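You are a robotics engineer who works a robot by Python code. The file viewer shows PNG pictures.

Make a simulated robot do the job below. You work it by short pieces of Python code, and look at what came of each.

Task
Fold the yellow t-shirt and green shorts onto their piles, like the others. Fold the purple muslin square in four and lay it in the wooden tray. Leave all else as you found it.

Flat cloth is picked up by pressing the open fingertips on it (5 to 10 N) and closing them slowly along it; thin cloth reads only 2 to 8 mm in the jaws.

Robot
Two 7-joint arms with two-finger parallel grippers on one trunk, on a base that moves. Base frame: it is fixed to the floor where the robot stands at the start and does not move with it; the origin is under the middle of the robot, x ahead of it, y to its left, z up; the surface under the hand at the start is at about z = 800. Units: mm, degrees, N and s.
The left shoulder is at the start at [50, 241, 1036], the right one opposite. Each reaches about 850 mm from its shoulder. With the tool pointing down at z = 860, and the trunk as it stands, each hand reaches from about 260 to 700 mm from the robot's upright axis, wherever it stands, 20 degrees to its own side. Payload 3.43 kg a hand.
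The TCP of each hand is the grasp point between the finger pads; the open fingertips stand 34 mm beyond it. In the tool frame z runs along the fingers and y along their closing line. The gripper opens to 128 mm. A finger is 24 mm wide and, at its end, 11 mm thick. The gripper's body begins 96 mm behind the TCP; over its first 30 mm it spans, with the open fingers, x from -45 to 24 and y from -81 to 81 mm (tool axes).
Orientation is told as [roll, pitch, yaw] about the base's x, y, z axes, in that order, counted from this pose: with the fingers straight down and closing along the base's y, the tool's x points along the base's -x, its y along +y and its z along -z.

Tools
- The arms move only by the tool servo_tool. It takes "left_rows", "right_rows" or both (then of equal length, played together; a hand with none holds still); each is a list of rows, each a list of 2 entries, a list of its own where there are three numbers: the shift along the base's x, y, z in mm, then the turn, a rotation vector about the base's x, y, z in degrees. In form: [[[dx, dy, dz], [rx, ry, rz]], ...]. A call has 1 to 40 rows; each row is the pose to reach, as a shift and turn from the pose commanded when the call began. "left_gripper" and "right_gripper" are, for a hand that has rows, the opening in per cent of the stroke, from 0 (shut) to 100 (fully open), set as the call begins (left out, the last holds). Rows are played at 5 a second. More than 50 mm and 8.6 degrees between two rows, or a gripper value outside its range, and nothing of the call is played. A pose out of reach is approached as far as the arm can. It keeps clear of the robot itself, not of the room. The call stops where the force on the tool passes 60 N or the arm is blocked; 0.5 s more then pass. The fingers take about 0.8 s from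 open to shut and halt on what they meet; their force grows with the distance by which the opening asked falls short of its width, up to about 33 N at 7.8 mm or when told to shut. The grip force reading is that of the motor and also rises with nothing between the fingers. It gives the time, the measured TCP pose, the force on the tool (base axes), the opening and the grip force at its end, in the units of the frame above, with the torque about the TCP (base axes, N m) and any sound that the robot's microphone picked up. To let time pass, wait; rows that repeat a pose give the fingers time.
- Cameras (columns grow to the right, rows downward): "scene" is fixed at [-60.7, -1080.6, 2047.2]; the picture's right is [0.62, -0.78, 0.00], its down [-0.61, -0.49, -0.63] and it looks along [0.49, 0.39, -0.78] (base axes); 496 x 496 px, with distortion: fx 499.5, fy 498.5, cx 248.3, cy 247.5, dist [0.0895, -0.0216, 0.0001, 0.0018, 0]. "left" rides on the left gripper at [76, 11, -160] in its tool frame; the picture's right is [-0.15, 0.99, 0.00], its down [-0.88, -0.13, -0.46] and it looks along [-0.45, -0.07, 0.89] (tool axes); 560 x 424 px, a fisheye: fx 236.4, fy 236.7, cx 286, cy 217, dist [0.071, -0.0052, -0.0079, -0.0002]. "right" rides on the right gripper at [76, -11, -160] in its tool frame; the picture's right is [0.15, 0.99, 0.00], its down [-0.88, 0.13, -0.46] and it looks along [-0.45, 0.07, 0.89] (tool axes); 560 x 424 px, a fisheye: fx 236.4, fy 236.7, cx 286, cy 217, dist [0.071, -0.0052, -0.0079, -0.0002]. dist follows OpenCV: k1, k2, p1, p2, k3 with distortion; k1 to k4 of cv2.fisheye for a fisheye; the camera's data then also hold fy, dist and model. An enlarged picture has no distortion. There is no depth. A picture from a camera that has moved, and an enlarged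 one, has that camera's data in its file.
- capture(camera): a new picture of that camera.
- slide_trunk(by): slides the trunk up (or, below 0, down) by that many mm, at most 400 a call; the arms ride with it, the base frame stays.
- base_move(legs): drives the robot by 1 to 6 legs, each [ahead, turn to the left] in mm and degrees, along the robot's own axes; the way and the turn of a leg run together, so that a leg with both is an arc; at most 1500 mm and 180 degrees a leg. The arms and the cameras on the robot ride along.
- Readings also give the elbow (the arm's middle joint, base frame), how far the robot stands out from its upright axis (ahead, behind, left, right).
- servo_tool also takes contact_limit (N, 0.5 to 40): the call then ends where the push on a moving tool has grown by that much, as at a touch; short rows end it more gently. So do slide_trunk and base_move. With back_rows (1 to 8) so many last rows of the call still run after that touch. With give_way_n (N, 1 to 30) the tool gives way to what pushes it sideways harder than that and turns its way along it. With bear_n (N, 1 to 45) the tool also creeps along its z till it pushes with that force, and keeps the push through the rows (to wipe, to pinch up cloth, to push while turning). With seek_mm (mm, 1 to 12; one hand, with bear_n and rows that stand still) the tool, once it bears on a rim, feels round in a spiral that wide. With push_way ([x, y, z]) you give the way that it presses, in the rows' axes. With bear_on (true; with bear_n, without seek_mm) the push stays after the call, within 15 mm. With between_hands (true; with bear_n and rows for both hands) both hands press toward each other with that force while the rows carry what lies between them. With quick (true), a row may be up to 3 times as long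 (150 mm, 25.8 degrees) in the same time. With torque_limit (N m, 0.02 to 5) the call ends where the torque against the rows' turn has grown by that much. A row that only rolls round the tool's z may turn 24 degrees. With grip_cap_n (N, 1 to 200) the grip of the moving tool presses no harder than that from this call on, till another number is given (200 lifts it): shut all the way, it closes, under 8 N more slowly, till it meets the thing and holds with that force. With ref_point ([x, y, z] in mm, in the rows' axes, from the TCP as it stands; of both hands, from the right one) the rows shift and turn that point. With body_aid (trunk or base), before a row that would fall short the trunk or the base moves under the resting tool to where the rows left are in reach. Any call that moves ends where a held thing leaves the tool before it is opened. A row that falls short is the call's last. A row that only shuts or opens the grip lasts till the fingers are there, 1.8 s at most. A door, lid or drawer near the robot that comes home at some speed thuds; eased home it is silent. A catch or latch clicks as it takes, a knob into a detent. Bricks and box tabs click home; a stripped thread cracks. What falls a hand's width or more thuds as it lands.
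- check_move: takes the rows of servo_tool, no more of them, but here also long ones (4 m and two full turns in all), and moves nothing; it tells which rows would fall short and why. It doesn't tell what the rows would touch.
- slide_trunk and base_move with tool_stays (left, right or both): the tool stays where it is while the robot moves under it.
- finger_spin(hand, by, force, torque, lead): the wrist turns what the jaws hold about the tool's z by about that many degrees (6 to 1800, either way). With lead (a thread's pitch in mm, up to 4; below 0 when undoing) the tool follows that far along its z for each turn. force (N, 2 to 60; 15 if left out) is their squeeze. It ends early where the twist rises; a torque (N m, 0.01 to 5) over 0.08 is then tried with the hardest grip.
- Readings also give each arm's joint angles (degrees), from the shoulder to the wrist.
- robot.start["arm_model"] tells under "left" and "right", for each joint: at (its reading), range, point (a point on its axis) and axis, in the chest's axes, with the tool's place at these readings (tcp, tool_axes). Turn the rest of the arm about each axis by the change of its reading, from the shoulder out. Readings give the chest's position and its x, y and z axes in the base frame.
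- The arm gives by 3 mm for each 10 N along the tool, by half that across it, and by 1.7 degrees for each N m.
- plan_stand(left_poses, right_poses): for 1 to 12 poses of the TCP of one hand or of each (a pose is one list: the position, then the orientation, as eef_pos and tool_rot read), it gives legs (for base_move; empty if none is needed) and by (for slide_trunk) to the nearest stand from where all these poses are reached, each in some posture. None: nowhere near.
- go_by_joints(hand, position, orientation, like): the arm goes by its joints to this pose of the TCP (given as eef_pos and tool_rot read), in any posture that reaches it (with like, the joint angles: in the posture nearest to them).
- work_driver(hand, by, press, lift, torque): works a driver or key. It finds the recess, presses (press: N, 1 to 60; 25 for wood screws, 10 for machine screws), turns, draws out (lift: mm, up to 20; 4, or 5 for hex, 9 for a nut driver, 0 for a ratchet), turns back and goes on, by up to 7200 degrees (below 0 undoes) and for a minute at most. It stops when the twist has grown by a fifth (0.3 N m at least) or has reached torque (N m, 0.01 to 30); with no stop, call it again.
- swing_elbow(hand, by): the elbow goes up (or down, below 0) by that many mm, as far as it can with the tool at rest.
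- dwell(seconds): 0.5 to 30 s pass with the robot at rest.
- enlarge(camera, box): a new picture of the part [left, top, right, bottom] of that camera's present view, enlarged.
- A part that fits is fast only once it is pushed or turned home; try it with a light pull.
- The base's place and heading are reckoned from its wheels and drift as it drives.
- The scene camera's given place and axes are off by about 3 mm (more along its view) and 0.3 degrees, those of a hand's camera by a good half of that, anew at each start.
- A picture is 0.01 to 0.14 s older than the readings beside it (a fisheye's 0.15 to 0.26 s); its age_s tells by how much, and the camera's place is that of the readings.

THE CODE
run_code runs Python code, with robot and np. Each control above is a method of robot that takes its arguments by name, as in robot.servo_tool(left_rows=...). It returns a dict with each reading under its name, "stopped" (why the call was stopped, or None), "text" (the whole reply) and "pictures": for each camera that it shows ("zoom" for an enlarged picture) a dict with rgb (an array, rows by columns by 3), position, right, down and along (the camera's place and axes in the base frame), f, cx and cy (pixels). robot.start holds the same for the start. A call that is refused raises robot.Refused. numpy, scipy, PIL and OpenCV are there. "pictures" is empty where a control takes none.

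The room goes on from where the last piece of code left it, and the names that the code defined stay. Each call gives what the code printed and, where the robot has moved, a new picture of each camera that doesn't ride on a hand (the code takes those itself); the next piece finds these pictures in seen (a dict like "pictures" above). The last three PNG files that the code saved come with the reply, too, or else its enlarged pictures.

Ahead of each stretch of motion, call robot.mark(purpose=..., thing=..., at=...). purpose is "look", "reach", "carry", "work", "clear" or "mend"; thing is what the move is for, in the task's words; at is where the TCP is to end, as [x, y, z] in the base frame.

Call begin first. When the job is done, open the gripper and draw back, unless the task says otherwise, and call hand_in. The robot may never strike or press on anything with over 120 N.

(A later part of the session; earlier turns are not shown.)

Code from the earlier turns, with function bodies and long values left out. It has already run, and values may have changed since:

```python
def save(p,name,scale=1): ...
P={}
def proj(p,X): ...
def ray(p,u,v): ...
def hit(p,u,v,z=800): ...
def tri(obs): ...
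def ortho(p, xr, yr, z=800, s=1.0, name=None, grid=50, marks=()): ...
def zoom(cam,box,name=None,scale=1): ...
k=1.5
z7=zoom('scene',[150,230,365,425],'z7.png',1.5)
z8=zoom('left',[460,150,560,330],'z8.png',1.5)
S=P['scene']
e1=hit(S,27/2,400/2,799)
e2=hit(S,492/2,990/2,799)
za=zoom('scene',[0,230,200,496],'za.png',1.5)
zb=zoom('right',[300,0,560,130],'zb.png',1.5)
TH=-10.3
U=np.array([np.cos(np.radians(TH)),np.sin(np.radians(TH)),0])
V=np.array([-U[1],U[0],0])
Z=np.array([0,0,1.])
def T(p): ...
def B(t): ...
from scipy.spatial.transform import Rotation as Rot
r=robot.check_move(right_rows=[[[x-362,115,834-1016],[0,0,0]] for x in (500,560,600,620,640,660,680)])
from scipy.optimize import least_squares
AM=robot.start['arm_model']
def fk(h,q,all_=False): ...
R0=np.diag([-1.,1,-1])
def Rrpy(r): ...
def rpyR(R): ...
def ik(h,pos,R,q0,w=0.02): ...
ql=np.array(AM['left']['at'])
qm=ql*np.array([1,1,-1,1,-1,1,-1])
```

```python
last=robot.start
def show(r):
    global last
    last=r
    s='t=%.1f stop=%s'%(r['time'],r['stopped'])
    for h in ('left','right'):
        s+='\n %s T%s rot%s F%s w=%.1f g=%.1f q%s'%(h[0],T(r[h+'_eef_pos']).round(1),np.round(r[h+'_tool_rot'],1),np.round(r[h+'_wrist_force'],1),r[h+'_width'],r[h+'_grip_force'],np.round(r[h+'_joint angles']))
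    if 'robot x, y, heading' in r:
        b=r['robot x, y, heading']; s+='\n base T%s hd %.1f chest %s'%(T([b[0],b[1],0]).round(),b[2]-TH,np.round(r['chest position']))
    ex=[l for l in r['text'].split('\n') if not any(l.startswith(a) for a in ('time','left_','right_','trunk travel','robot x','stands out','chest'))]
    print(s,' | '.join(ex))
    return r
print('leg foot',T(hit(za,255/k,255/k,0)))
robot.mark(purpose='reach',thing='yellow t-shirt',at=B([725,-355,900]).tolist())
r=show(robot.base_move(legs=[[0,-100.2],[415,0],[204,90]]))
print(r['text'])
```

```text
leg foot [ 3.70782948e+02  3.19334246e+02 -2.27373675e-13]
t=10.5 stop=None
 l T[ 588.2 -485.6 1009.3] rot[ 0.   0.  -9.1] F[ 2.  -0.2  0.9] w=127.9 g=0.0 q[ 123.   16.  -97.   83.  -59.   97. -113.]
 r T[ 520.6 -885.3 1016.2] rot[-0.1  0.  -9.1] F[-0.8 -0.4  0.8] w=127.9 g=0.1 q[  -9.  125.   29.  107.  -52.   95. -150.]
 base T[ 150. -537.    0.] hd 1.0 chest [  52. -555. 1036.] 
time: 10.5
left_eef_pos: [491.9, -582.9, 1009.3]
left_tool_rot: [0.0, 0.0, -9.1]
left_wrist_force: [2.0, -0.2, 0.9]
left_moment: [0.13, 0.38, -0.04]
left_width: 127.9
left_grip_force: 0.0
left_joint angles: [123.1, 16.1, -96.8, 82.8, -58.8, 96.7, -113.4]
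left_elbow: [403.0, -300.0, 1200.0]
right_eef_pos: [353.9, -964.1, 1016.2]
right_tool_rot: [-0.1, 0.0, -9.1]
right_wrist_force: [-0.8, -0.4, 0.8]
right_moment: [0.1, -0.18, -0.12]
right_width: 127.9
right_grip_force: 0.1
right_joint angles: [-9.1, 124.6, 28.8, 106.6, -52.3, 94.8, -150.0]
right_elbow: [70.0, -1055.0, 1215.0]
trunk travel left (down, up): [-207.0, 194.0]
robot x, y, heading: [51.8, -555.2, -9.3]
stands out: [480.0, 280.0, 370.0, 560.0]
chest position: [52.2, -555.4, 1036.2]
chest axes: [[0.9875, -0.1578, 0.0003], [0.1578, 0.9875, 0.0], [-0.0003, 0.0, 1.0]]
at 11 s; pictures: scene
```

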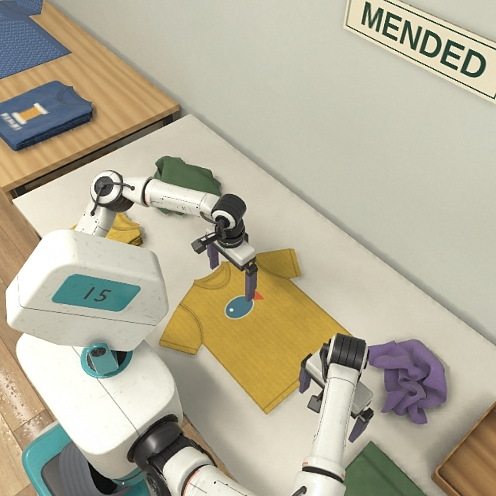

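```python
def cap(c): return robot.capture(camera=c)['pictures'][c]
def orthoT(p,ur,vr,z=800,s=1.0,name=None,grid=50,marks=()):
    q=dict(p); 
    for kk in ('position','right','down','along'): q[kk]=T(p[kk])
    return ortho(q,ur,vr,z,s,name,grid,marks)
L1=cap('left');R1=cap('right');S1=cap('scene')
mk=[(472,-754),(802,-755),(470,-497),(806,-497),(379,-417),(437,-509),(583,-306),(692,-308)]
orthoT(L1,(250,900),(-900,150),801,1.2,'a.png',50,mk)
orthoT(R1,(250,900),(-1500,-350),801,1.1,'b.png',50,mk)
save(R1,'c.png',2)
```

```text
at 11 s; pictures: a.png, b.png, c.png
```

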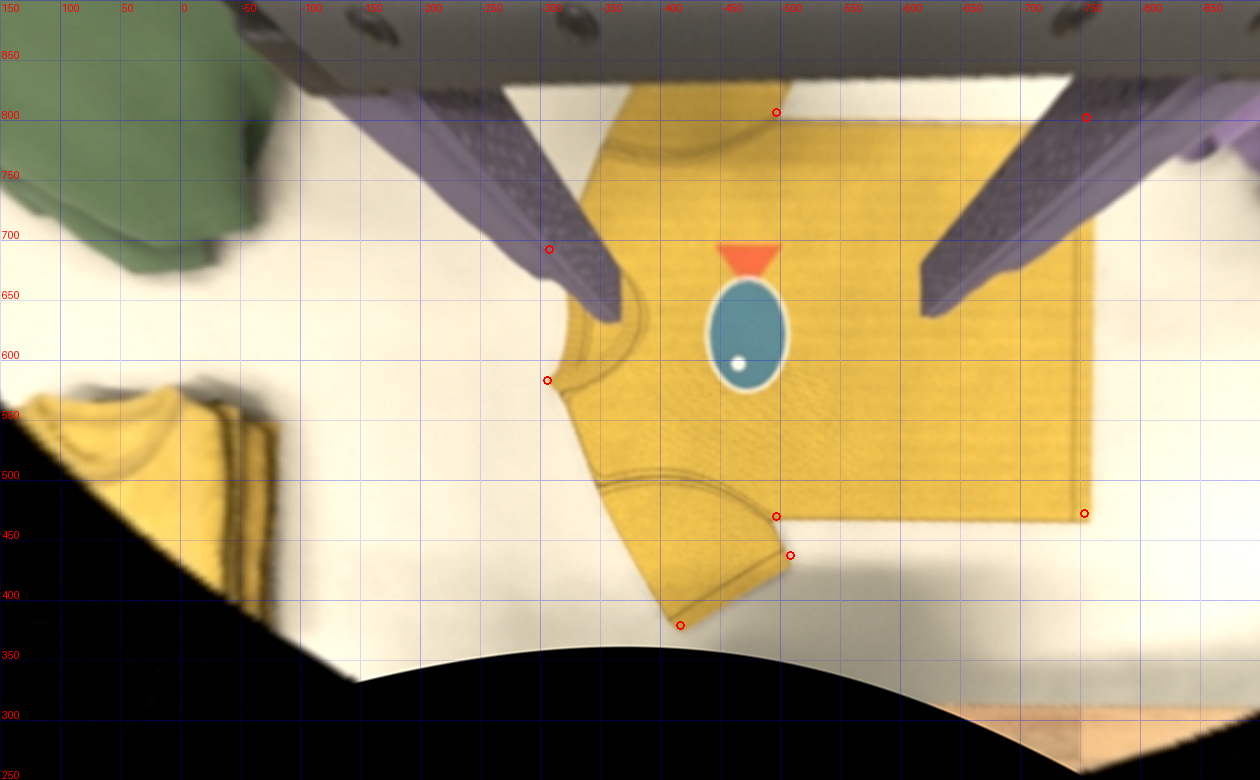

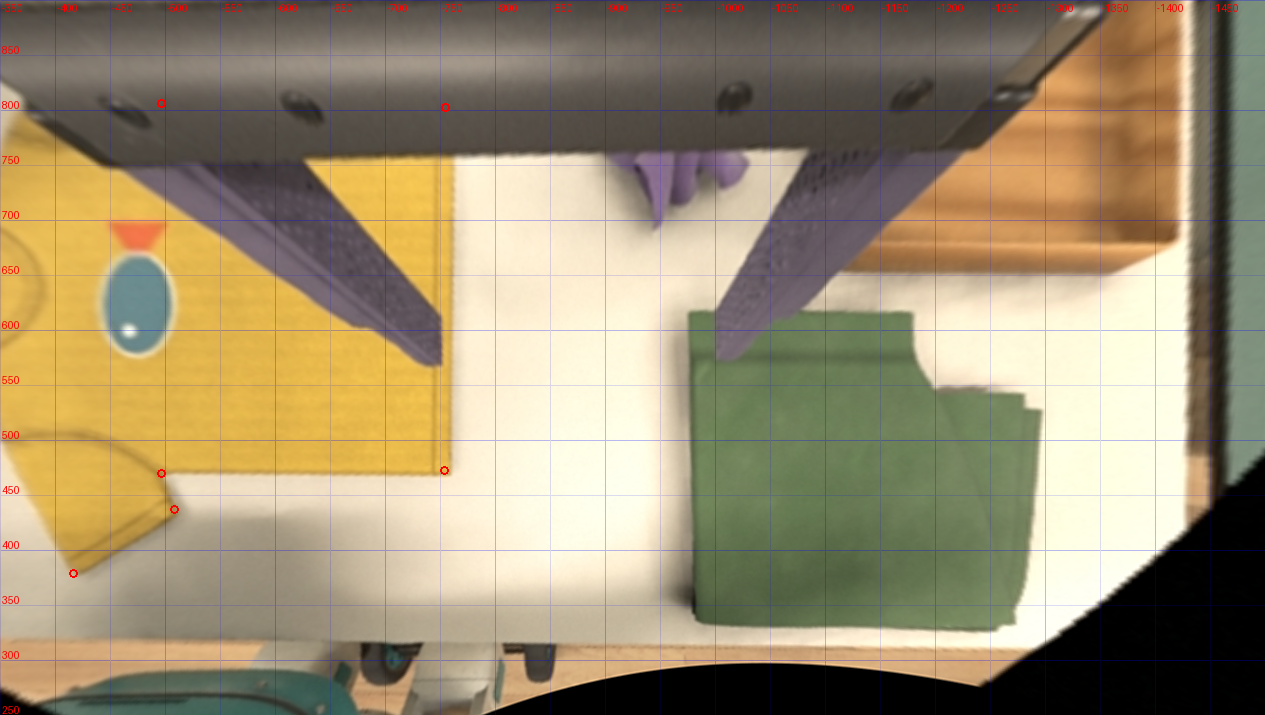

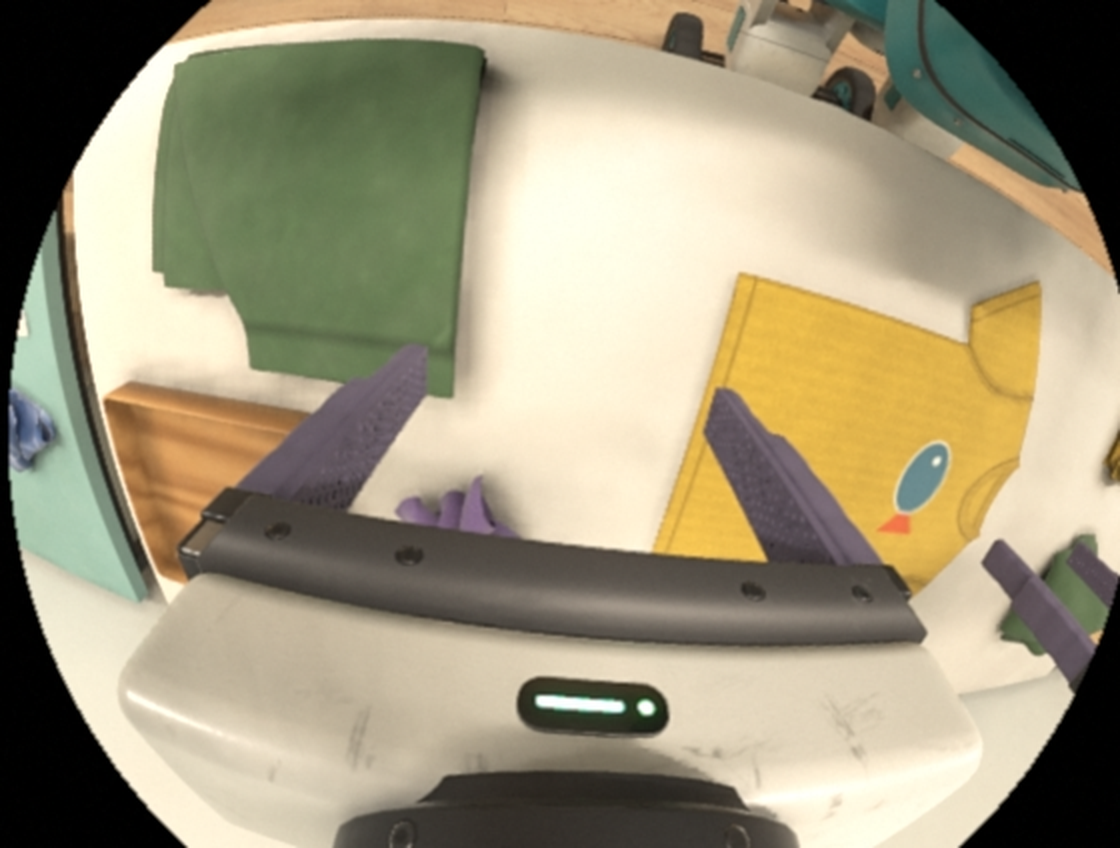

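```python
zg=zoom('right',[65,5,255,210],'zg.png',1.7)
zg2=zoom('right',[65,15,145,195],'zg2.png',1.7)
orthoT(zg,(280,680),(-1350,-900),820,2.0,'b.png',50)
```

```text
at 11 s; pictures: zg.png, zg2.png, b.png
```

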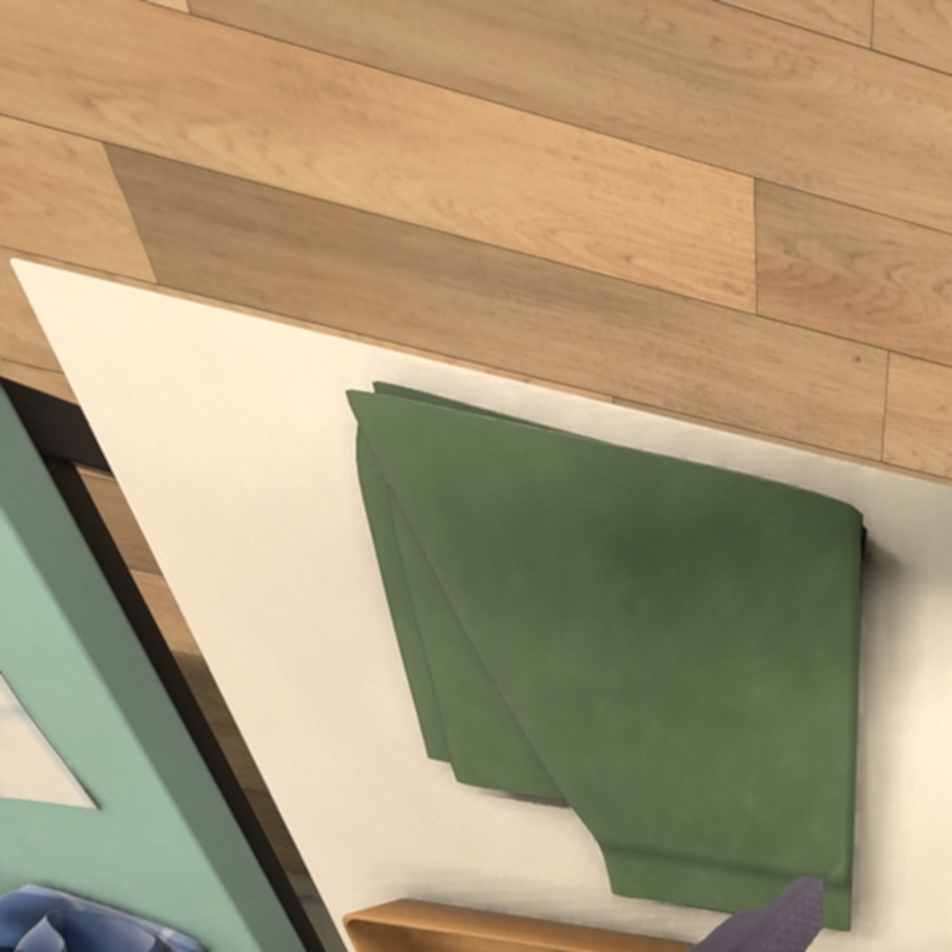

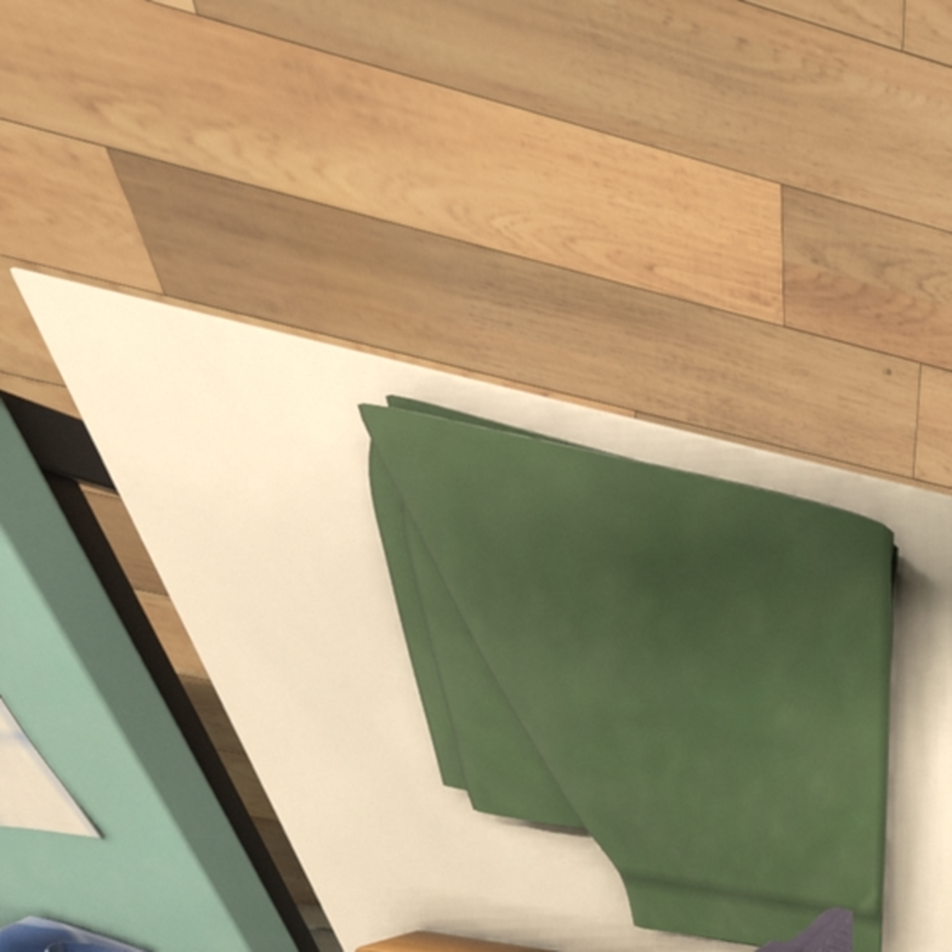

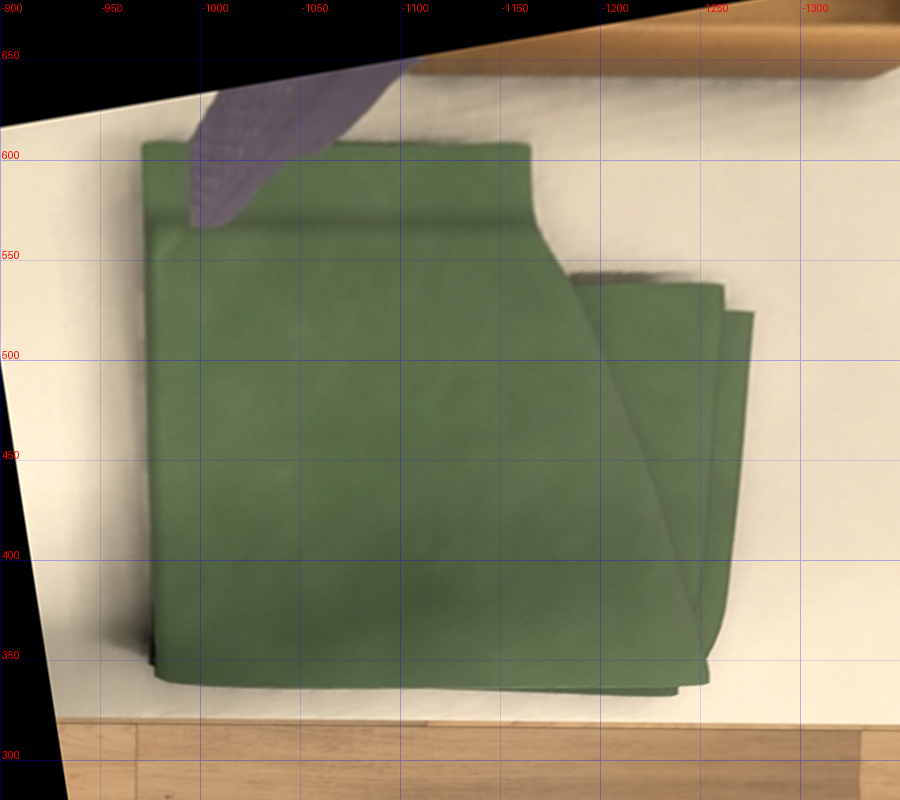

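```python
from scipy.interpolate import PchipInterpolator
RT=np.array([U,V,Z]).T   # table->base
def pose(w):
    # w=(u,v,ztip,yaw,lean_u,lean_v): fingertip middle in table frame; wrist leans toward (lean_u,lean_v)
    w=list(w)+[0]*(6-len(w))
    R=RT@Rot.from_rotvec(np.radians([-w[5],w[4],0])).as_matrix()@Rot.from_euler('z',w[3],degrees=True).as_matrix()@R0
    return B(w[:3])-34*R[:,2],R
def cur(h):
    return np.array(last[h+'_eef_pos'],float),Rrpy(last[h+'_tool_rot'])
YAW={'left':0,'right':0}
def curw(h):
    p,R=cur(h); tip=T(p+34*R[:,2]); Rt=RT.T@R; up=-Rt[:,2]
    a=np.degrees(np.arccos(np.clip(up[2],-1,1))); n=np.hypot(up[0],up[1])
    lu,lv=(up[0]/n*a,up[1]/n*a) if n>1e-9 else (0,0)
    M=Rot.from_rotvec(np.radians([-lv,lu,0])).as_matrix().T@Rt@R0.T
    y=np.degrees(np.arctan2(M[1,0],M[0,0])); y+=360*np.round((YAW[h]-y)/360)
    return np.array([*tip,y,lu,lv])
def plan(L=None,R=None,step=35,ang=7.5,ease=True,start=None):
    W={h:np.array([(start[h] if start else curw(h))]+[list(x)+[0]*(6-len(x)) for x in w],float) for h,w in (('left',L),('right',R)) if w is not None}
    n=len(next(iter(W.values())))
    seg=np.max([np.maximum(np.linalg.norm(np.diff(w[:,:3],axis=0),axis=1)/step,np.linalg.norm(np.diff(w[:,3:],axis=0),axis=1)/ang) for w in W.values()],axis=0)+1e-3
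    t=np.r_[0,np.cumsum(seg)]; F={h:PchipInterpolator(t,w) for h,w in W.items()}
    tt=np.linspace(0,t[-1],400); d=np.zeros(399)
    for h in W:
        ps=[pose(x) for x in F[h](tt)]
        dp=np.linalg.norm(np.diff([p[0] for p in ps],axis=0),axis=1)/step
        rr=Rot.from_matrix([p[1] for p in ps]); da=np.degrees((rr[1:]*rr[:-1].inv()).magnitude())/ang
        d=np.maximum(d,np.maximum(dp,da))
    s=np.r_[0,np.cumsum(d+1e-9)]
    N=max(1,int(np.ceil(s[-1]+(1.0 if ease and s[-1]>1 else 0))))
    wts=np.ones(N)
    if ease and N>=3: wts[0]=.55; wts[-1]=.45
    ss=np.cumsum(wts)/wts.sum()*s[-1]
    ts=np.interp(ss,s,tt)
    return {h:F[h](ts) for h in W}
def rows(h,ws,ref=None):
    p0,Rc=ref if ref is not None else cur(h); out=[]
    for w in ws:
        p,R=pose(w); out.append([(p-p0).round(2).tolist(),np.degrees(Rot.from_matrix(R@Rc.T).as_rotvec()).round(3).tolist()])
    return out
def chest():
    return np.array(last['chest position'],float),np.array(last['chest axes'],float).T
def ikw(h,w,q0,dz=0):
    c,A=chest(); p,R=pose(w); return ik(h,A.T@(p-c-dz*Z),A.T@R,np.array(q0,float))
def sim(h,ws,q0=None,every=3,dz=0):
    q=np.array(last[h+'_joint angles'] if q0 is None else q0,float); c,A=chest()
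    for i,w in enumerate(ws):
        q,e=ikw(h,w,q,dz)
        if i%every==0 or e>1 or i==len(ws)-1:
            pts=fk(h,q,True)[2]
            print(h[0],i,np.round(w).astype(int),'q',q.round().astype(int),'e%.1f'%e,'elb',T(c+dz*Z+A@pts[3]).round().astype(int),'wr',T(c+dz*Z+A@pts[5]).round().astype(int))
    return q
def chk(pl):
    kw={h+'_rows':rows(h,ws[:40]) for h,ws in pl.items()}
    print('check',len(next(iter(pl.values()))),robot.check_move(**kw)['text'])
def go(pl,lg=None,rg=None,**kw):
    n=len(next(iter(pl.values())))
    for i in range(0,n,40):
        k2={h+'_rows':rows(h,ws[i:i+40]) for h,ws in pl.items()}
        if i==0:
            if lg is not None: k2['left_gripper']=lg/1.28
            if rg is not None: k2['right_gripper']=rg/1.28
        r=robot.servo_tool(**k2,**kw)
        for h in pl: YAW[h]=pl[h][min(i+40,n)-1][3]
        show(r)
        if r['stopped']: break
    return r
def mark(purpose,thing,w): robot.mark(purpose=purpose,thing=thing,at=[round(float(x),1) for x in pose(w)[0]])
print(curw('left'),curw('right'))
gL=[718,-355,800,90,0,0]; gR=[718,-741,800,-90,0,0]
qR,e=ikw('right',[718,-741,900,-90],[100,30,-100,70,-80,88,-50]); print(qR,e)
qL,e=ikw('left',gL,[100,30,-100,70,-80,88,-50]); print(qL,e)
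prof=[(725,900,-8),(750,1030,-28),(790,1140,-45),(745,1085,-42),(600,935,-30),(500,835,-15),(470,812,-12)]
sh=[0,20,50,50,50,50,50]
Lw=[[u,-355+s,z,90,l,0] for (u,z,l),s in zip(prof,sh)]; Rw=[[u,-741+s,z,-90,l,0] for (u,z,l),s in zip(prof,sh)]
pl=plan(Lw,Rw,step=30,start={'left':gL,'right':gR})
sim('left',pl['left'],qL); sim('right',pl['right'],qR)
```

```text
[ 588.19686135 -485.553779    975.3           1.2           0.
    0.        ] [ 5.20581373e+02 -8.85344789e+02  9.82200052e+02  1.20000000e+00
 -2.09424199e-03  9.99780683e-02]
[108.53619418  29.95843872 -97.22641672  67.02134401 -76.04528615
  98.21256345 -51.72894888] 0.0015642178831783394
[ 99.21842356  25.38911798 -99.93558595  68.40230579 -80.04839457
  87.59847125 -49.14234235] 0.0007001158912071821
l 0 [ 718 -355  816   90   -1    0] q [101  26 -99  69 -80  88 -49] e0.0 elb [ 476 -172 1087] wr [ 714 -355 1086]
l 3 [ 725 -355  903   90   -8    0] q [109  28 -97  74 -80  91 -46] e0.0 elb [ 461 -161 1127] wr [ 686 -355 1170]
l 6 [ 740 -343  991   90  -22    0] q [117  32 -94  80 -85  90 -44] e0.0 elb [ 435 -141 1160] wr [ 641 -343 1242]
l 9 [ 765 -323 1077   90  -35    0] q [124  35 -92  81 -90  86 -45] e0.0 elb [ 413 -127 1182] wr [ 609 -323 1298]
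l 12 [ 776 -305 1123   90  -44    0] q [126  39 -91  83 -95  83 -46] e0.0 elb [ 397 -113 1186] wr [ 588 -305 1316]
l 15 [ 718 -305 1055   90  -40    0] q [125  47 -92 102 -94  84 -36] e0.0 elb [ 376  -76 1163] wr [ 544 -305 1262]
l 18 [ 655 -305  991   90  -35    0] q [123  55 -94 118 -93  85 -28] e0.0 elb [ 355  -50 1142] wr [ 499 -305 1211]
l 21 [ 591 -305  926   90  -29    0] q [121  60 -96 130 -92  86 -21] e0.0 elb [ 339  -33 1122] wr [ 461 -305 1162]
l 24 [ 527 -305  860   90  -19    0] q [117  63 -99 138 -89  85 -17] e0.0 elb [ 333  -25 1104] wr [ 440 -305 1115]
l 26 [ 481 -305  820   90  -13    0] q [ 113   64 -102  142  -89   85  -14] e5.4 elb [ 330  -21 1092] wr [ 427 -305 1085]
l 27 [ 470 -305  812   90  -12    0] q [ 113   64 -103  142  -89   84  -14] e11.3 elb [ 332  -21 1090] wr [ 428 -306 1079]
r 0 [ 718 -741  816  -90   -1    0] q [ 101   33 -100   74  -80   89  -49] e0.0 elb [ 475 -923 1087] wr [ 714 -741 1086]
r 3 [ 725 -741  903  -90   -8    0] q [110  35 -97  78 -81  92 -46] e0.0 elb [ 460 -933 1124] wr [ 686 -741 1170]
r 6 [ 740 -729  991  -90  -22    0] q [118  36 -94  83 -85  91 -42] e0.0 elb [ 442 -938 1158] wr [ 641 -729 1242]
r 9 [ 765 -709 1077  -90  -35    0] q [124  33 -92  82 -91  88 -40] e0.0 elb [ 433 -926 1187] wr [ 609 -709 1298]
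r 12 [ 776 -691 1123  -90  -44    0] q [127  32 -92  83 -96  85 -37] e0.0 elb [ 428 -918 1202] wr [ 588 -691 1316]
r 15 [ 718 -691 1055  -90  -40    0] q [126  39 -93 102 -95  86 -26] e0.0 elb [ 417 -952 1183] wr [ 544 -691 1262]
r 18 [ 655 -691  991  -90  -35    0] q [124  44 -94 117 -93  87 -16] e0.0 elb [ 408 -974 1167] wr [ 500 -691 1211]
r 21 [ 591 -691  926  -90  -29    0] q [121  47 -95 129 -91  87  -7] e0.0 elb [ 405 -986 1151] wr [ 461 -691 1162]
r 24 [ 527 -691  860  -90  -19    0] q [116  48 -98 137 -88  85   0] e0.0 elb [ 411 -990 1132] wr [ 440 -691 1115]
r 27 [ 470 -691  812  -90  -12    0] q [ 113   47 -102  142  -88   82    5] e6.1 elb [ 420 -986 1121] wr [ 421 -688 1078]
at 11 s; pictures: none, as the robot has not moved
```

```python
mark('reach','yellow t-shirt',gR)
p,R=pose([690,-755,920,-90])
r=show(robot.go_by_joints(hand='right',position=p.round(1).tolist(),orientation=rpyR(R).round(2).tolist(),like=qR.round(1).tolist()))
YAW['right']=-90
if not r['stopped']:
    pl=plan([[700,-372,890,80],[718,-355,830,90],[718,-355,812,90]],[[714,-743,860,-90],[718,-741,828,-90],[718,-741,812,-90]],step=40,ang=8.3)
    chk(pl); go(pl,56,56)
    L1=cap('left');R1=cap('right')
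    orthoT(L1,(550,900),(-550,-230),801,2,'a.png',50,[gL])
    orthoT(R1,(550,900),(-850,-530),801,2,'b.png',50,[gR])
```

```text
t=15.6 stop=None
 l T[ 588.4 -485.5 1009.3] rot[ 0.   0.  -9.1] F[ 1.2 -1.2 -0.4] w=127.9 g=0.0 q[ 124.   16.  -97.   83.  -58.   96. -114.]
 r T[ 690.5 -755.1  953.7] rot[  -0.1    0.  -100. ] F[0.8 0.8 1.7] w=127.9 g=0.1 q[112.  35. -97.  75. -74. 100. -49.]
 base T[ 150. -537.    0.] hd 1.0 chest [  52. -556. 1036.] 
check 13 every row is in reach
t=18.7 stop=None
 l T[ 717.5 -354.9  845.7] rot[ 0.2  0.1 79.5] F[ 1.4 -0.2  1.2] w=56.6 g=0.1 q[ 110.   22. -119.   68.  -64.   79.  -53.]
 r T[ 717.3 -740.7  845.8] rot[-1.000e-01  0.000e+00 -1.005e+02] F[1.3 2.  2. ] w=56.2 g=0.0 q[ 102.   32. -102.   73.  -79.   88.  -49.]
 base T[ 150. -537.    0.] hd 1.0 chest [  52. -555. 1037.] left joints allow a turn about the tool's z of: [120.0, -230.0] | right joints allow a turn about the tool's z of: [220.0, -120.0]
at 19 s; pictures: scene, a.png, b.png
```

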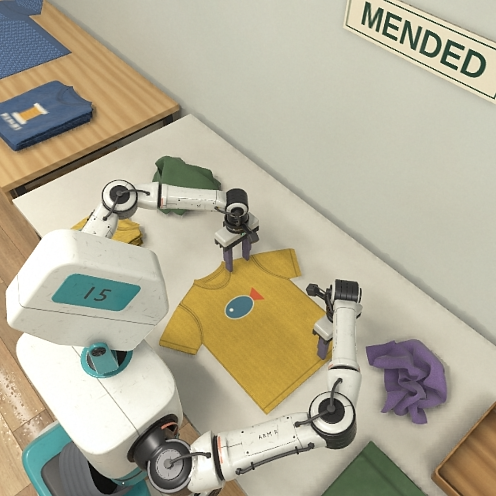

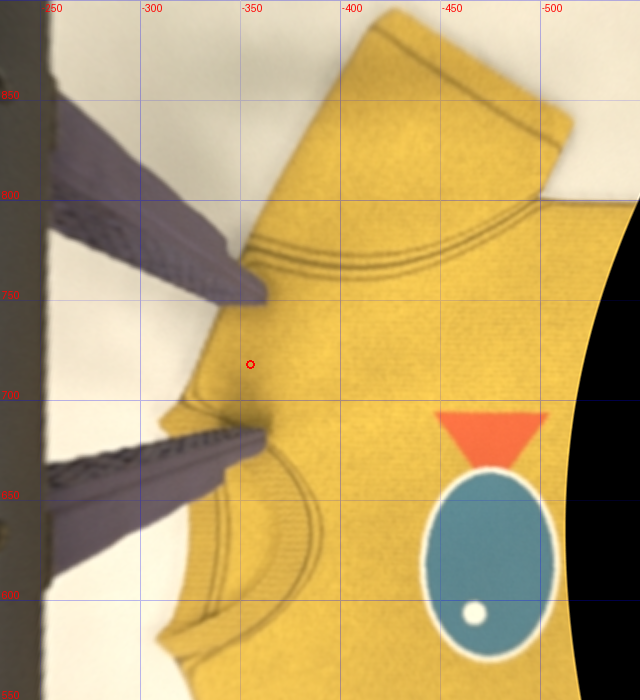

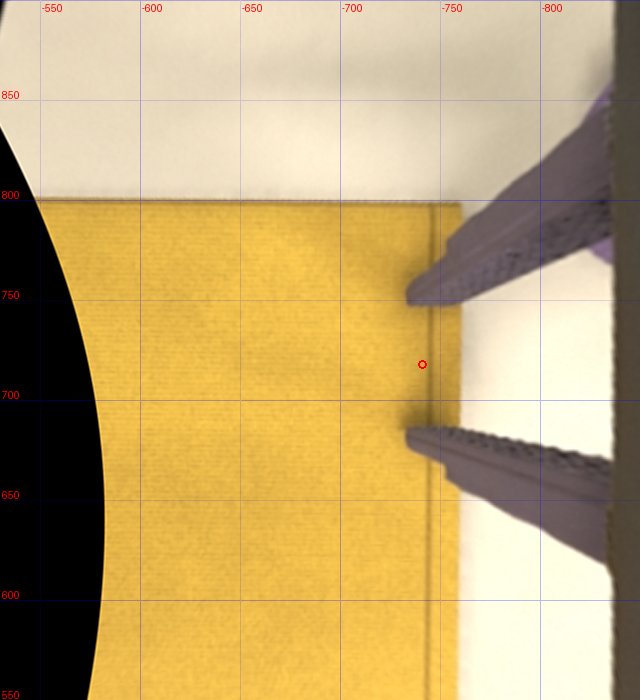

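```python
def still(n,dz=0): return [[[0,0,dz],[0,0,0]]]*n
r=show(robot.servo_tool(left_rows=still(5,-7),right_rows=still(5,-7),bear_n=7))
```

```text
t=20.0 stop=None
 l T[ 717.8 -354.9  836. ] rot[ 0.2  0.1 79.5] F[1.7 0.1 5.8] w=56.6 g=0.1 q[ 109.   22. -119.   68.  -65.   78.  -53.]
 r T[ 717.2 -740.5  836.9] rot[   0.     0.  -100.5] F[-1.1  0.7  5.3] w=56.2 g=0.1 q[ 101.   32. -102.   73.  -80.   87.  -49.]
 base T[ 150. -537.    0.] hd 1.0 chest [  52. -555. 1037.] left joints allow a turn about the tool's z of: [120.0, -230.0] | right joints allow a turn about the tool's z of: [220.0, -120.0]
at 20 s; pictures: scene
```

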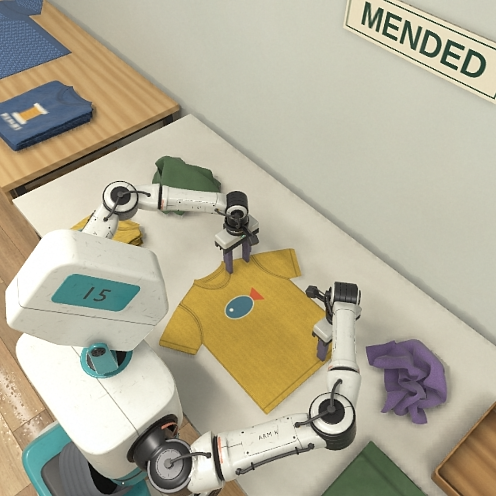

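```python
r=show(robot.servo_tool(left_rows=still(7),right_rows=still(7),left_gripper=0,right_gripper=0,bear_n=7,grip_cap_n=30))
L1=cap('left');R1=cap('right');save(L1,'a.png',1.5);save(R1,'b.png',1.5)
```

```text
t=26.3 stop=None
 l T[ 717.7 -355.4  835.9] rot[-0.2  0.2 79.9] F[0.2 0.2 8.3] w=5.5 g=4.5 q[ 109.   22. -119.   69.  -65.   78.  -52.]
 r T[ 717.1 -739.9  836.8] rot[   0.5    0.  -100.5] F[0.9 1.1 6.2] w=4.3 g=25.5 q[ 101.   33. -102.   74.  -80.   87.  -49.]
 base T[ 150. -537.    0.] hd 1.0 chest [  51. -555. 1037.] left joints allow a turn about the tool's z of: [120.0, -230.0] | right joints allow a turn about the tool's z of: [220.0, -120.0]
at 26 s; pictures: scene, a.png, b.png
```

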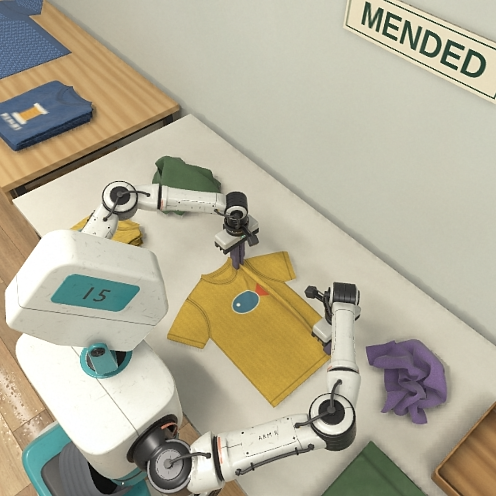

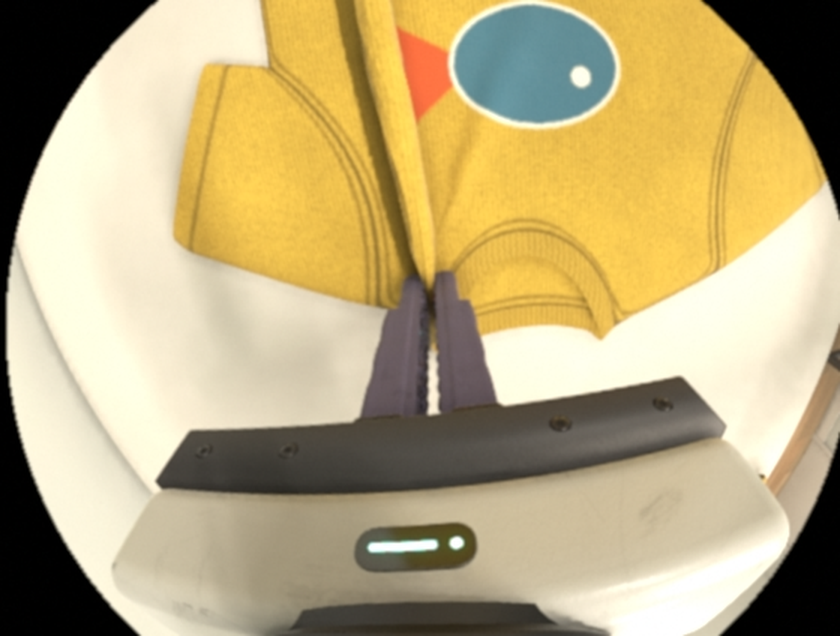

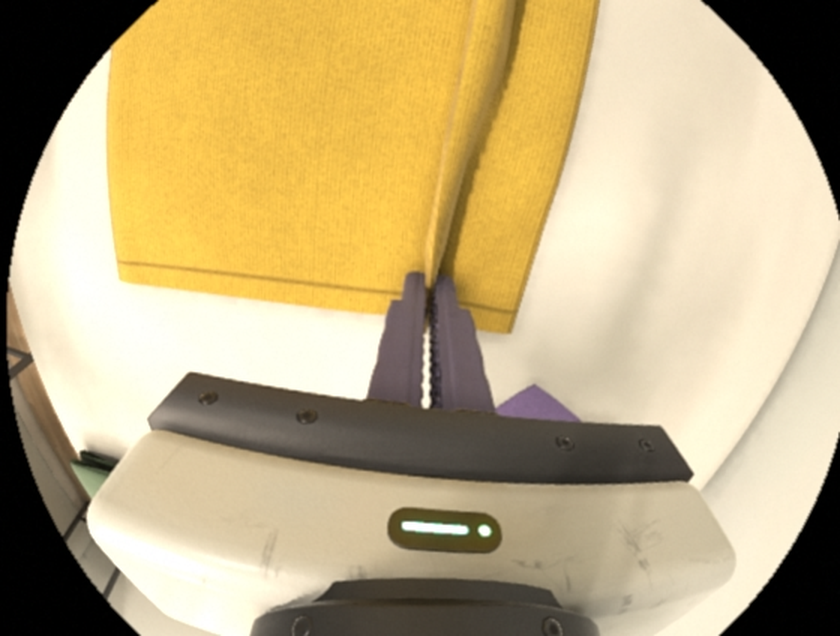

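```python
r=show(robot.capture(camera='scene')) if False else None
mark('work','yellow t-shirt',[790,-305,1140,90,-45,0])
prof=[(719,830,0),(725,900,-8),(750,1030,-28),(795,1140,-45)]
sh=[0,0,20,50]
Lw=[[u,-354+s,z,90,l,0] for (u,z,l),s in zip(prof,sh)]; Rw=[[u,-742+s,z,-90,l,0] for (u,z,l),s in zip(prof,sh)]
pl=plan(Lw,Rw,step=30); chk(pl)
go(pl,0,0,grip_cap_n=200)
L1=cap('left');R1=cap('right');save(L1,'a.png',1.5);save(R1,'b.png',1.5)
zs=zoom('scene',[120,130,400,410],'c.png',1.5)
```

```text
check 13 every row is in reach
t=29.4 stop=None
 l T[ 771.1 -303.9 1159.5] rot[-44.9  -0.4  79.9] F[ 0.  -0.6 -1.5] w=5.1 g=3.2 q[ 139.   33. -112.   77.  -81.   71.  -49.]
 r T[ 771.  -692.4 1160.9] rot[ 4.450e+01  1.000e-01 -1.002e+02] F[-0.2  1.8 -0.2] w=4.3 g=24.9 q[127.  29. -92.  77. -96.  84. -41.]
 base T[ 150. -537.    0.] hd 1.0 chest [  52. -555. 1036.] left joints allow a turn about the tool's z of: [120.0, -230.0] | right joints allow a turn about the tool's z of: [210.0, -130.0]
at 30 s; pictures: scene, a.png, b.png, c.png
```

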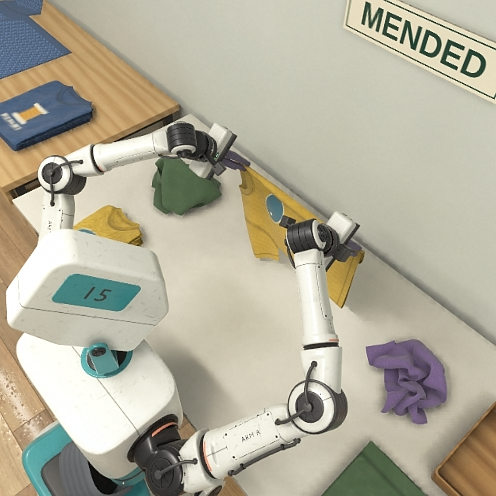

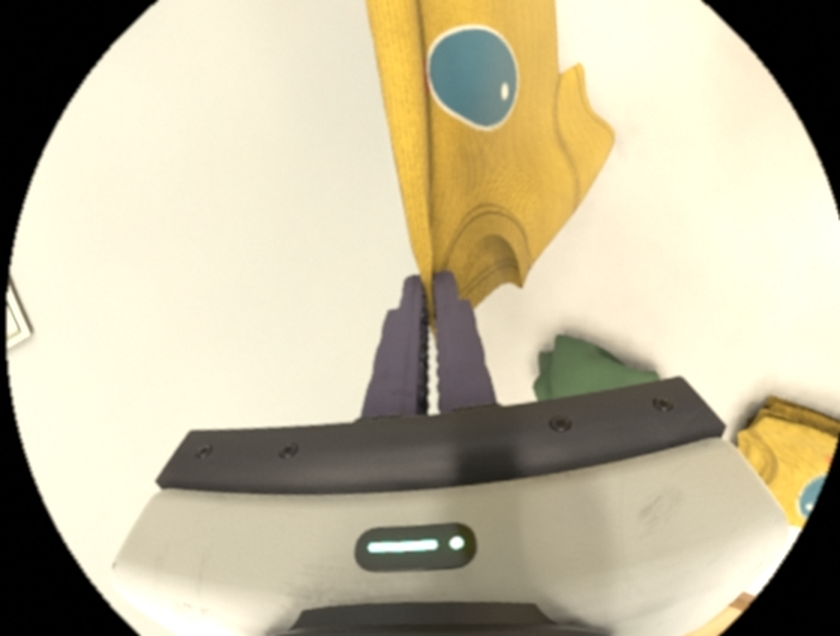

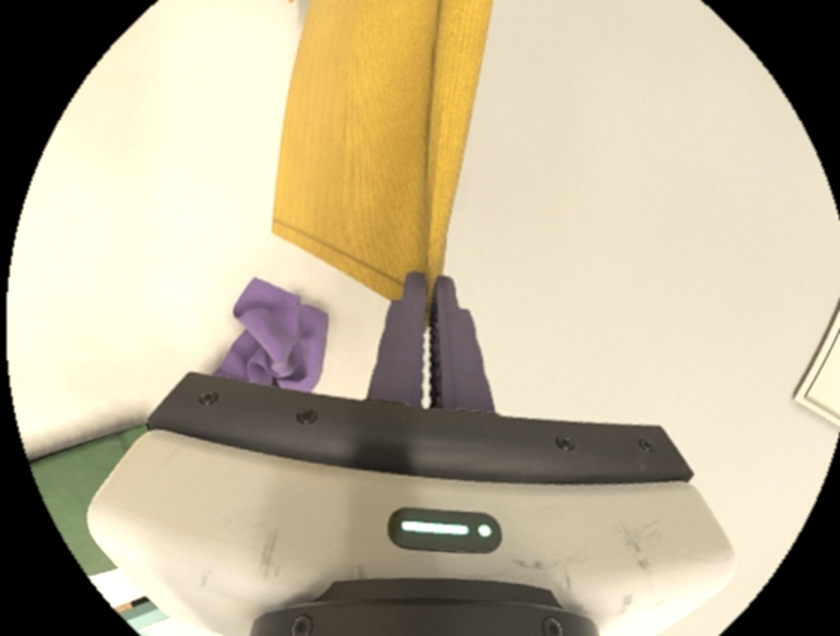

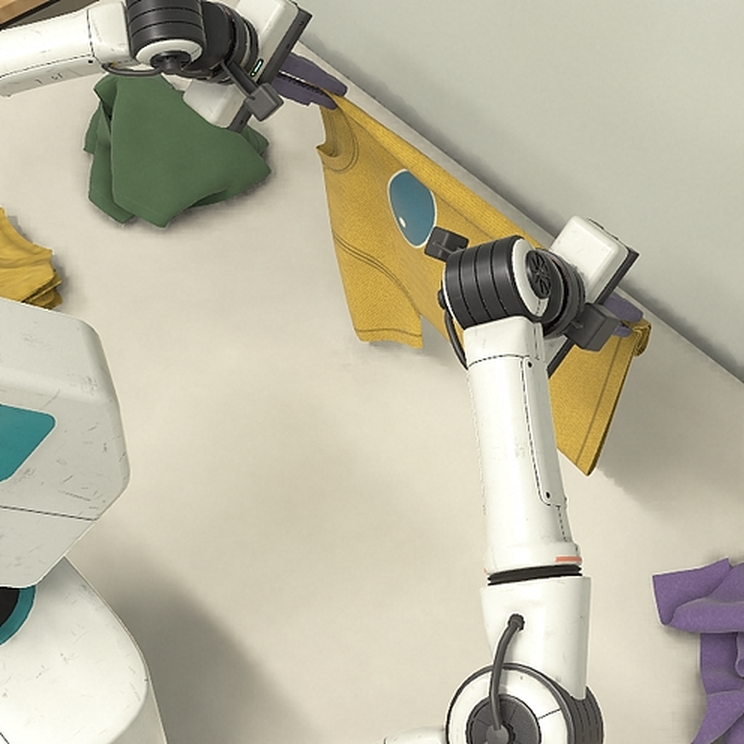

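```python
def triT(obs):
    X,e=tri(obs); return T(X).round(),np.round(e,1)
print(triT([(zs,360/k,340/k),(L1,613/k,135/k)]))
print(triT([(zs,422/k,348/k),(L1,580/k,65/k)]))
print(triT([(zs,588/k,475/k),(R1,272/k,232/k)]))
```

```text
(array([ 777., -380.,  825.]), array([9.2, 9.2]))
(array([ 795., -457.,  870.]), array([6.5, 6.5]))
(array([ 782., -706.,  917.]), array([4.2, 4.2]))
at 30 s; pictures: none, as the robot has not moved
```

```python
prof=[(835,1138,-48),(820,1110,-46),(765,1055,-42),(630,925,-30),(535,843,-14),(478,812,-4)]
Lw=[[u,-304,z,90,l,0] for (u,z,l) in prof]; Rw=[[u,-692,z,-90,l,0] for (u,z,l) in prof]
mark('work','yellow t-shirt',Lw[-1])
pl=plan(Lw,Rw,step=26); sim('left',pl['left'],every=8); chk(pl)
go(pl)
L1=cap('left');R1=cap('right');save(L1,'a.png',1.5);save(R1,'b.png',1.5)
zs=zoom('scene',[120,170,380,430],'c.png',1.5)
```

```text
l 0 [ 809 -304 1137   90  -46    0] q [ 138   32 -113   75  -82   69  -50] e0.0 elb [ 381 -140 1232] wr [ 615 -305 1324]
l 8 [ 714 -304 1005   90  -38    0] q [ 139   46 -118  107  -88   68  -33] e0.0 elb [ 347  -81 1203] wr [ 548 -304 1217]
l 16 [ 559 -304  860   90  -18    0] q [ 137   55 -125  131  -84   71  -22] e0.0 elb [ 328  -46 1167] wr [ 474 -304 1117]
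l 20 [ 478 -304  812   90   -4    0] q [ 134   57 -128  136  -77   73  -21] e0.0 elb [ 332  -42 1154] wr [ 459 -304 1081]
check 21 every row is in reach
t=35.0 stop=None
 l T[ 475.4 -303.7  846.4] rot[-4.   0.2 79.5] F[ 1.7 -0.9  0.1] w=3.5 g=32.9 q[ 130.   58. -124.  136.  -78.   76.  -21.]
 r T[ 475.8 -692.3  845.4] rot[ 4.000e+00 -1.000e-01 -1.003e+02] F[-0.1  2.2  0.2] w=4.3 g=25.0 q[ 111.   48. -101.  135.  -81.   83.   -3.]
 base T[ 150. -537.    0.] hd 1.0 chest [  52. -556. 1036.] left joints allow a turn about the tool's z of: [150.0, -190.0] | right joints allow a turn about the tool's z of: [190.0, -170.0]
at 35 s; pictures: scene, a.png, b.png, c.png
```

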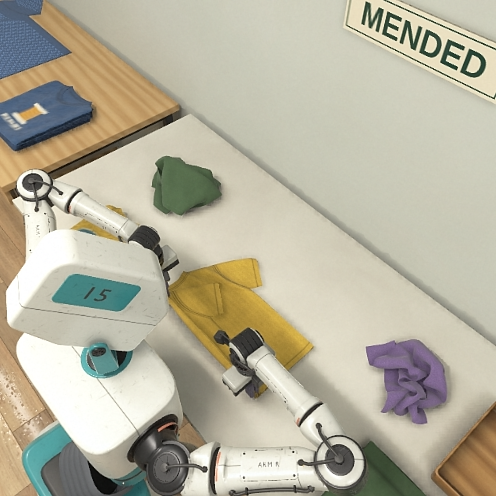

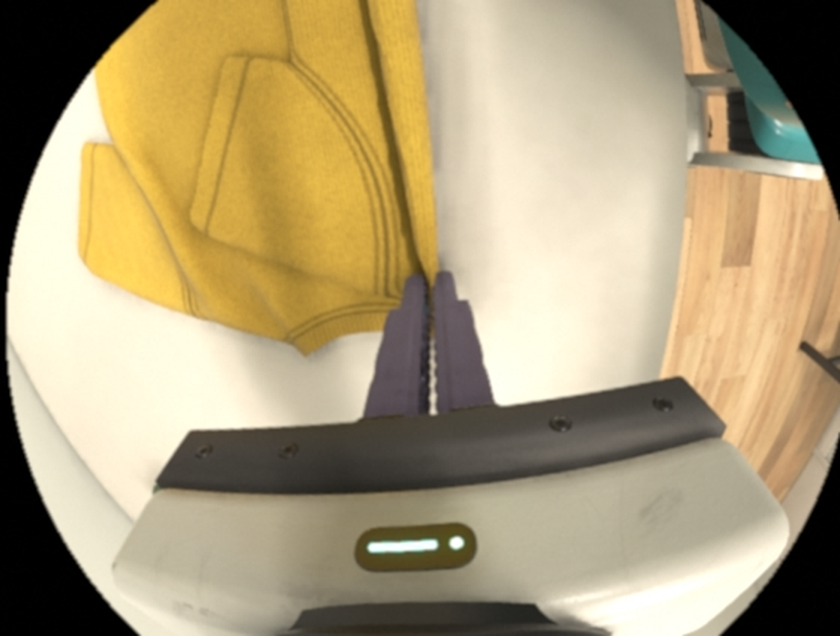

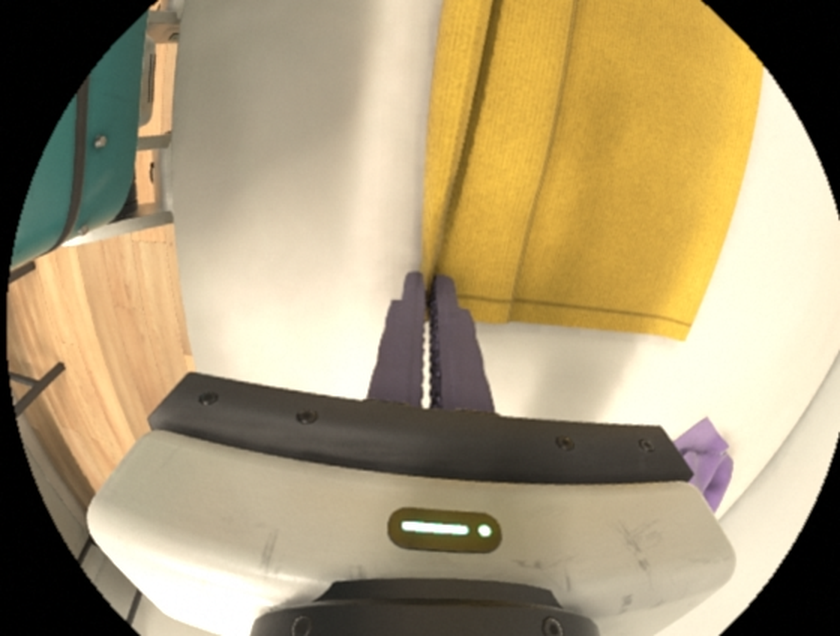

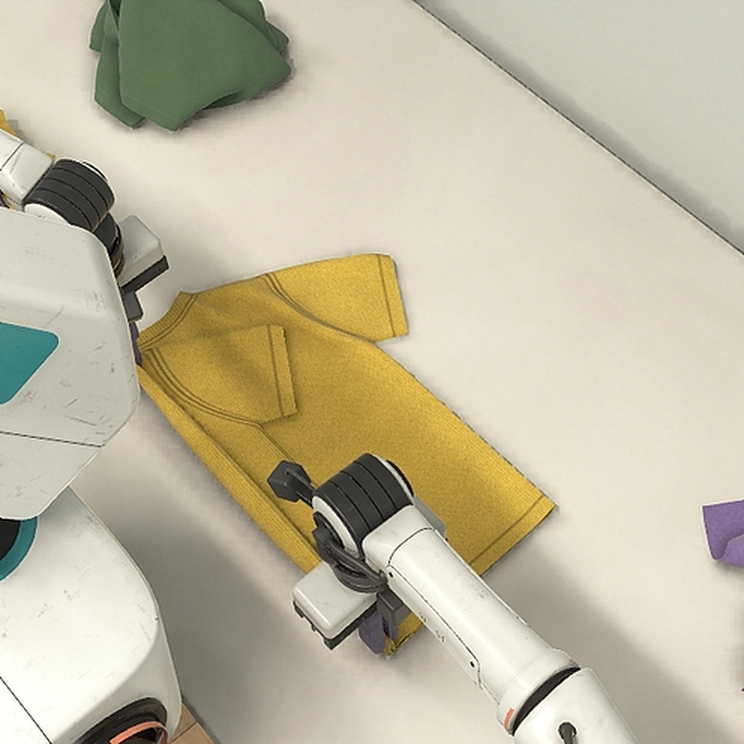

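```python
OFF=np.array([-4,-4,0.])
def sp(p,u,v,z=802): return (T(hit(p,u/k,v/k,z))+(OFF if np.linalg.norm(p['position']-S['position'])<1 else 0)).round()
for n,uv in dict(c1=(392,254),c2=(408,335),pit=(372,342),hem=(555,507),sh=(270,273),col=(182,292),sl1=(283,324),sl2=(297,415)).items(): print(n,sp(zs,*uv))
def hold(pl,n,front=True):
    return {h:(np.vstack([np.tile(curw(h),(n,1)),ws]) if front else np.vstack([ws,np.tile(ws[-1],(n,1))])) for h,ws in pl.items()}
mark('clear','yellow t-shirt',[690,-385,900,80])
pl=hold(plan([[474,-304,850,90,-3],[540,-330,910,87],[690,-385,900,80]],[[474,-692,850,-90,-3],[530,-692,910,-90],[650,-692,900,-90]],step=40),3)
go(pl,40,40)
L1=cap('left');R1=cap('right')
orthoT(L1,(400,850),(-600,-200),802,2,'a.png',50)
orthoT(R1,(400,850),(-800,-400),802,2,'b.png',50)
zs=zoom('scene',[150,210,350,410],'c.png',1.5)
```

```text
c1 [ 777. -375.  802.]
c2 [ 719. -465.  802.]
pit [ 685. -447.  802.]
hem [ 692. -705.  802.]
sh [ 661. -307.  802.]
col [ 574. -266.  802.]
sl1 [ 629. -369.  802.]
sl2 [ 570. -464.  802.]
t=42.7 stop=None
 l T[ 690.4 -385.9  933.1] rot[ 0.1 -0.1 69.9] F[0.8 0.6 0.1] w=39.8 g=0.0 q[ 118.   21. -113.   71.  -61.   88.  -57.]
 r T[ 650.1 -692.2  933.8] rot[ 2.000e-01 -1.000e-01 -1.002e+02] F[-0.3  1.   2.1] w=40.6 g=0.0 q[112.  33. -98.  87. -72.  95. -36.]
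 base T[ 150. -537.    0.] hd 1.0 chest [  52. -555. 1036.] left joints allow a turn about the tool's z of: [120.0, -240.0] | right joints allow a turn about the tool's z of: [220.0, -140.0]
at 43 s; pictures: scene, a.png, b.png, c.png
```

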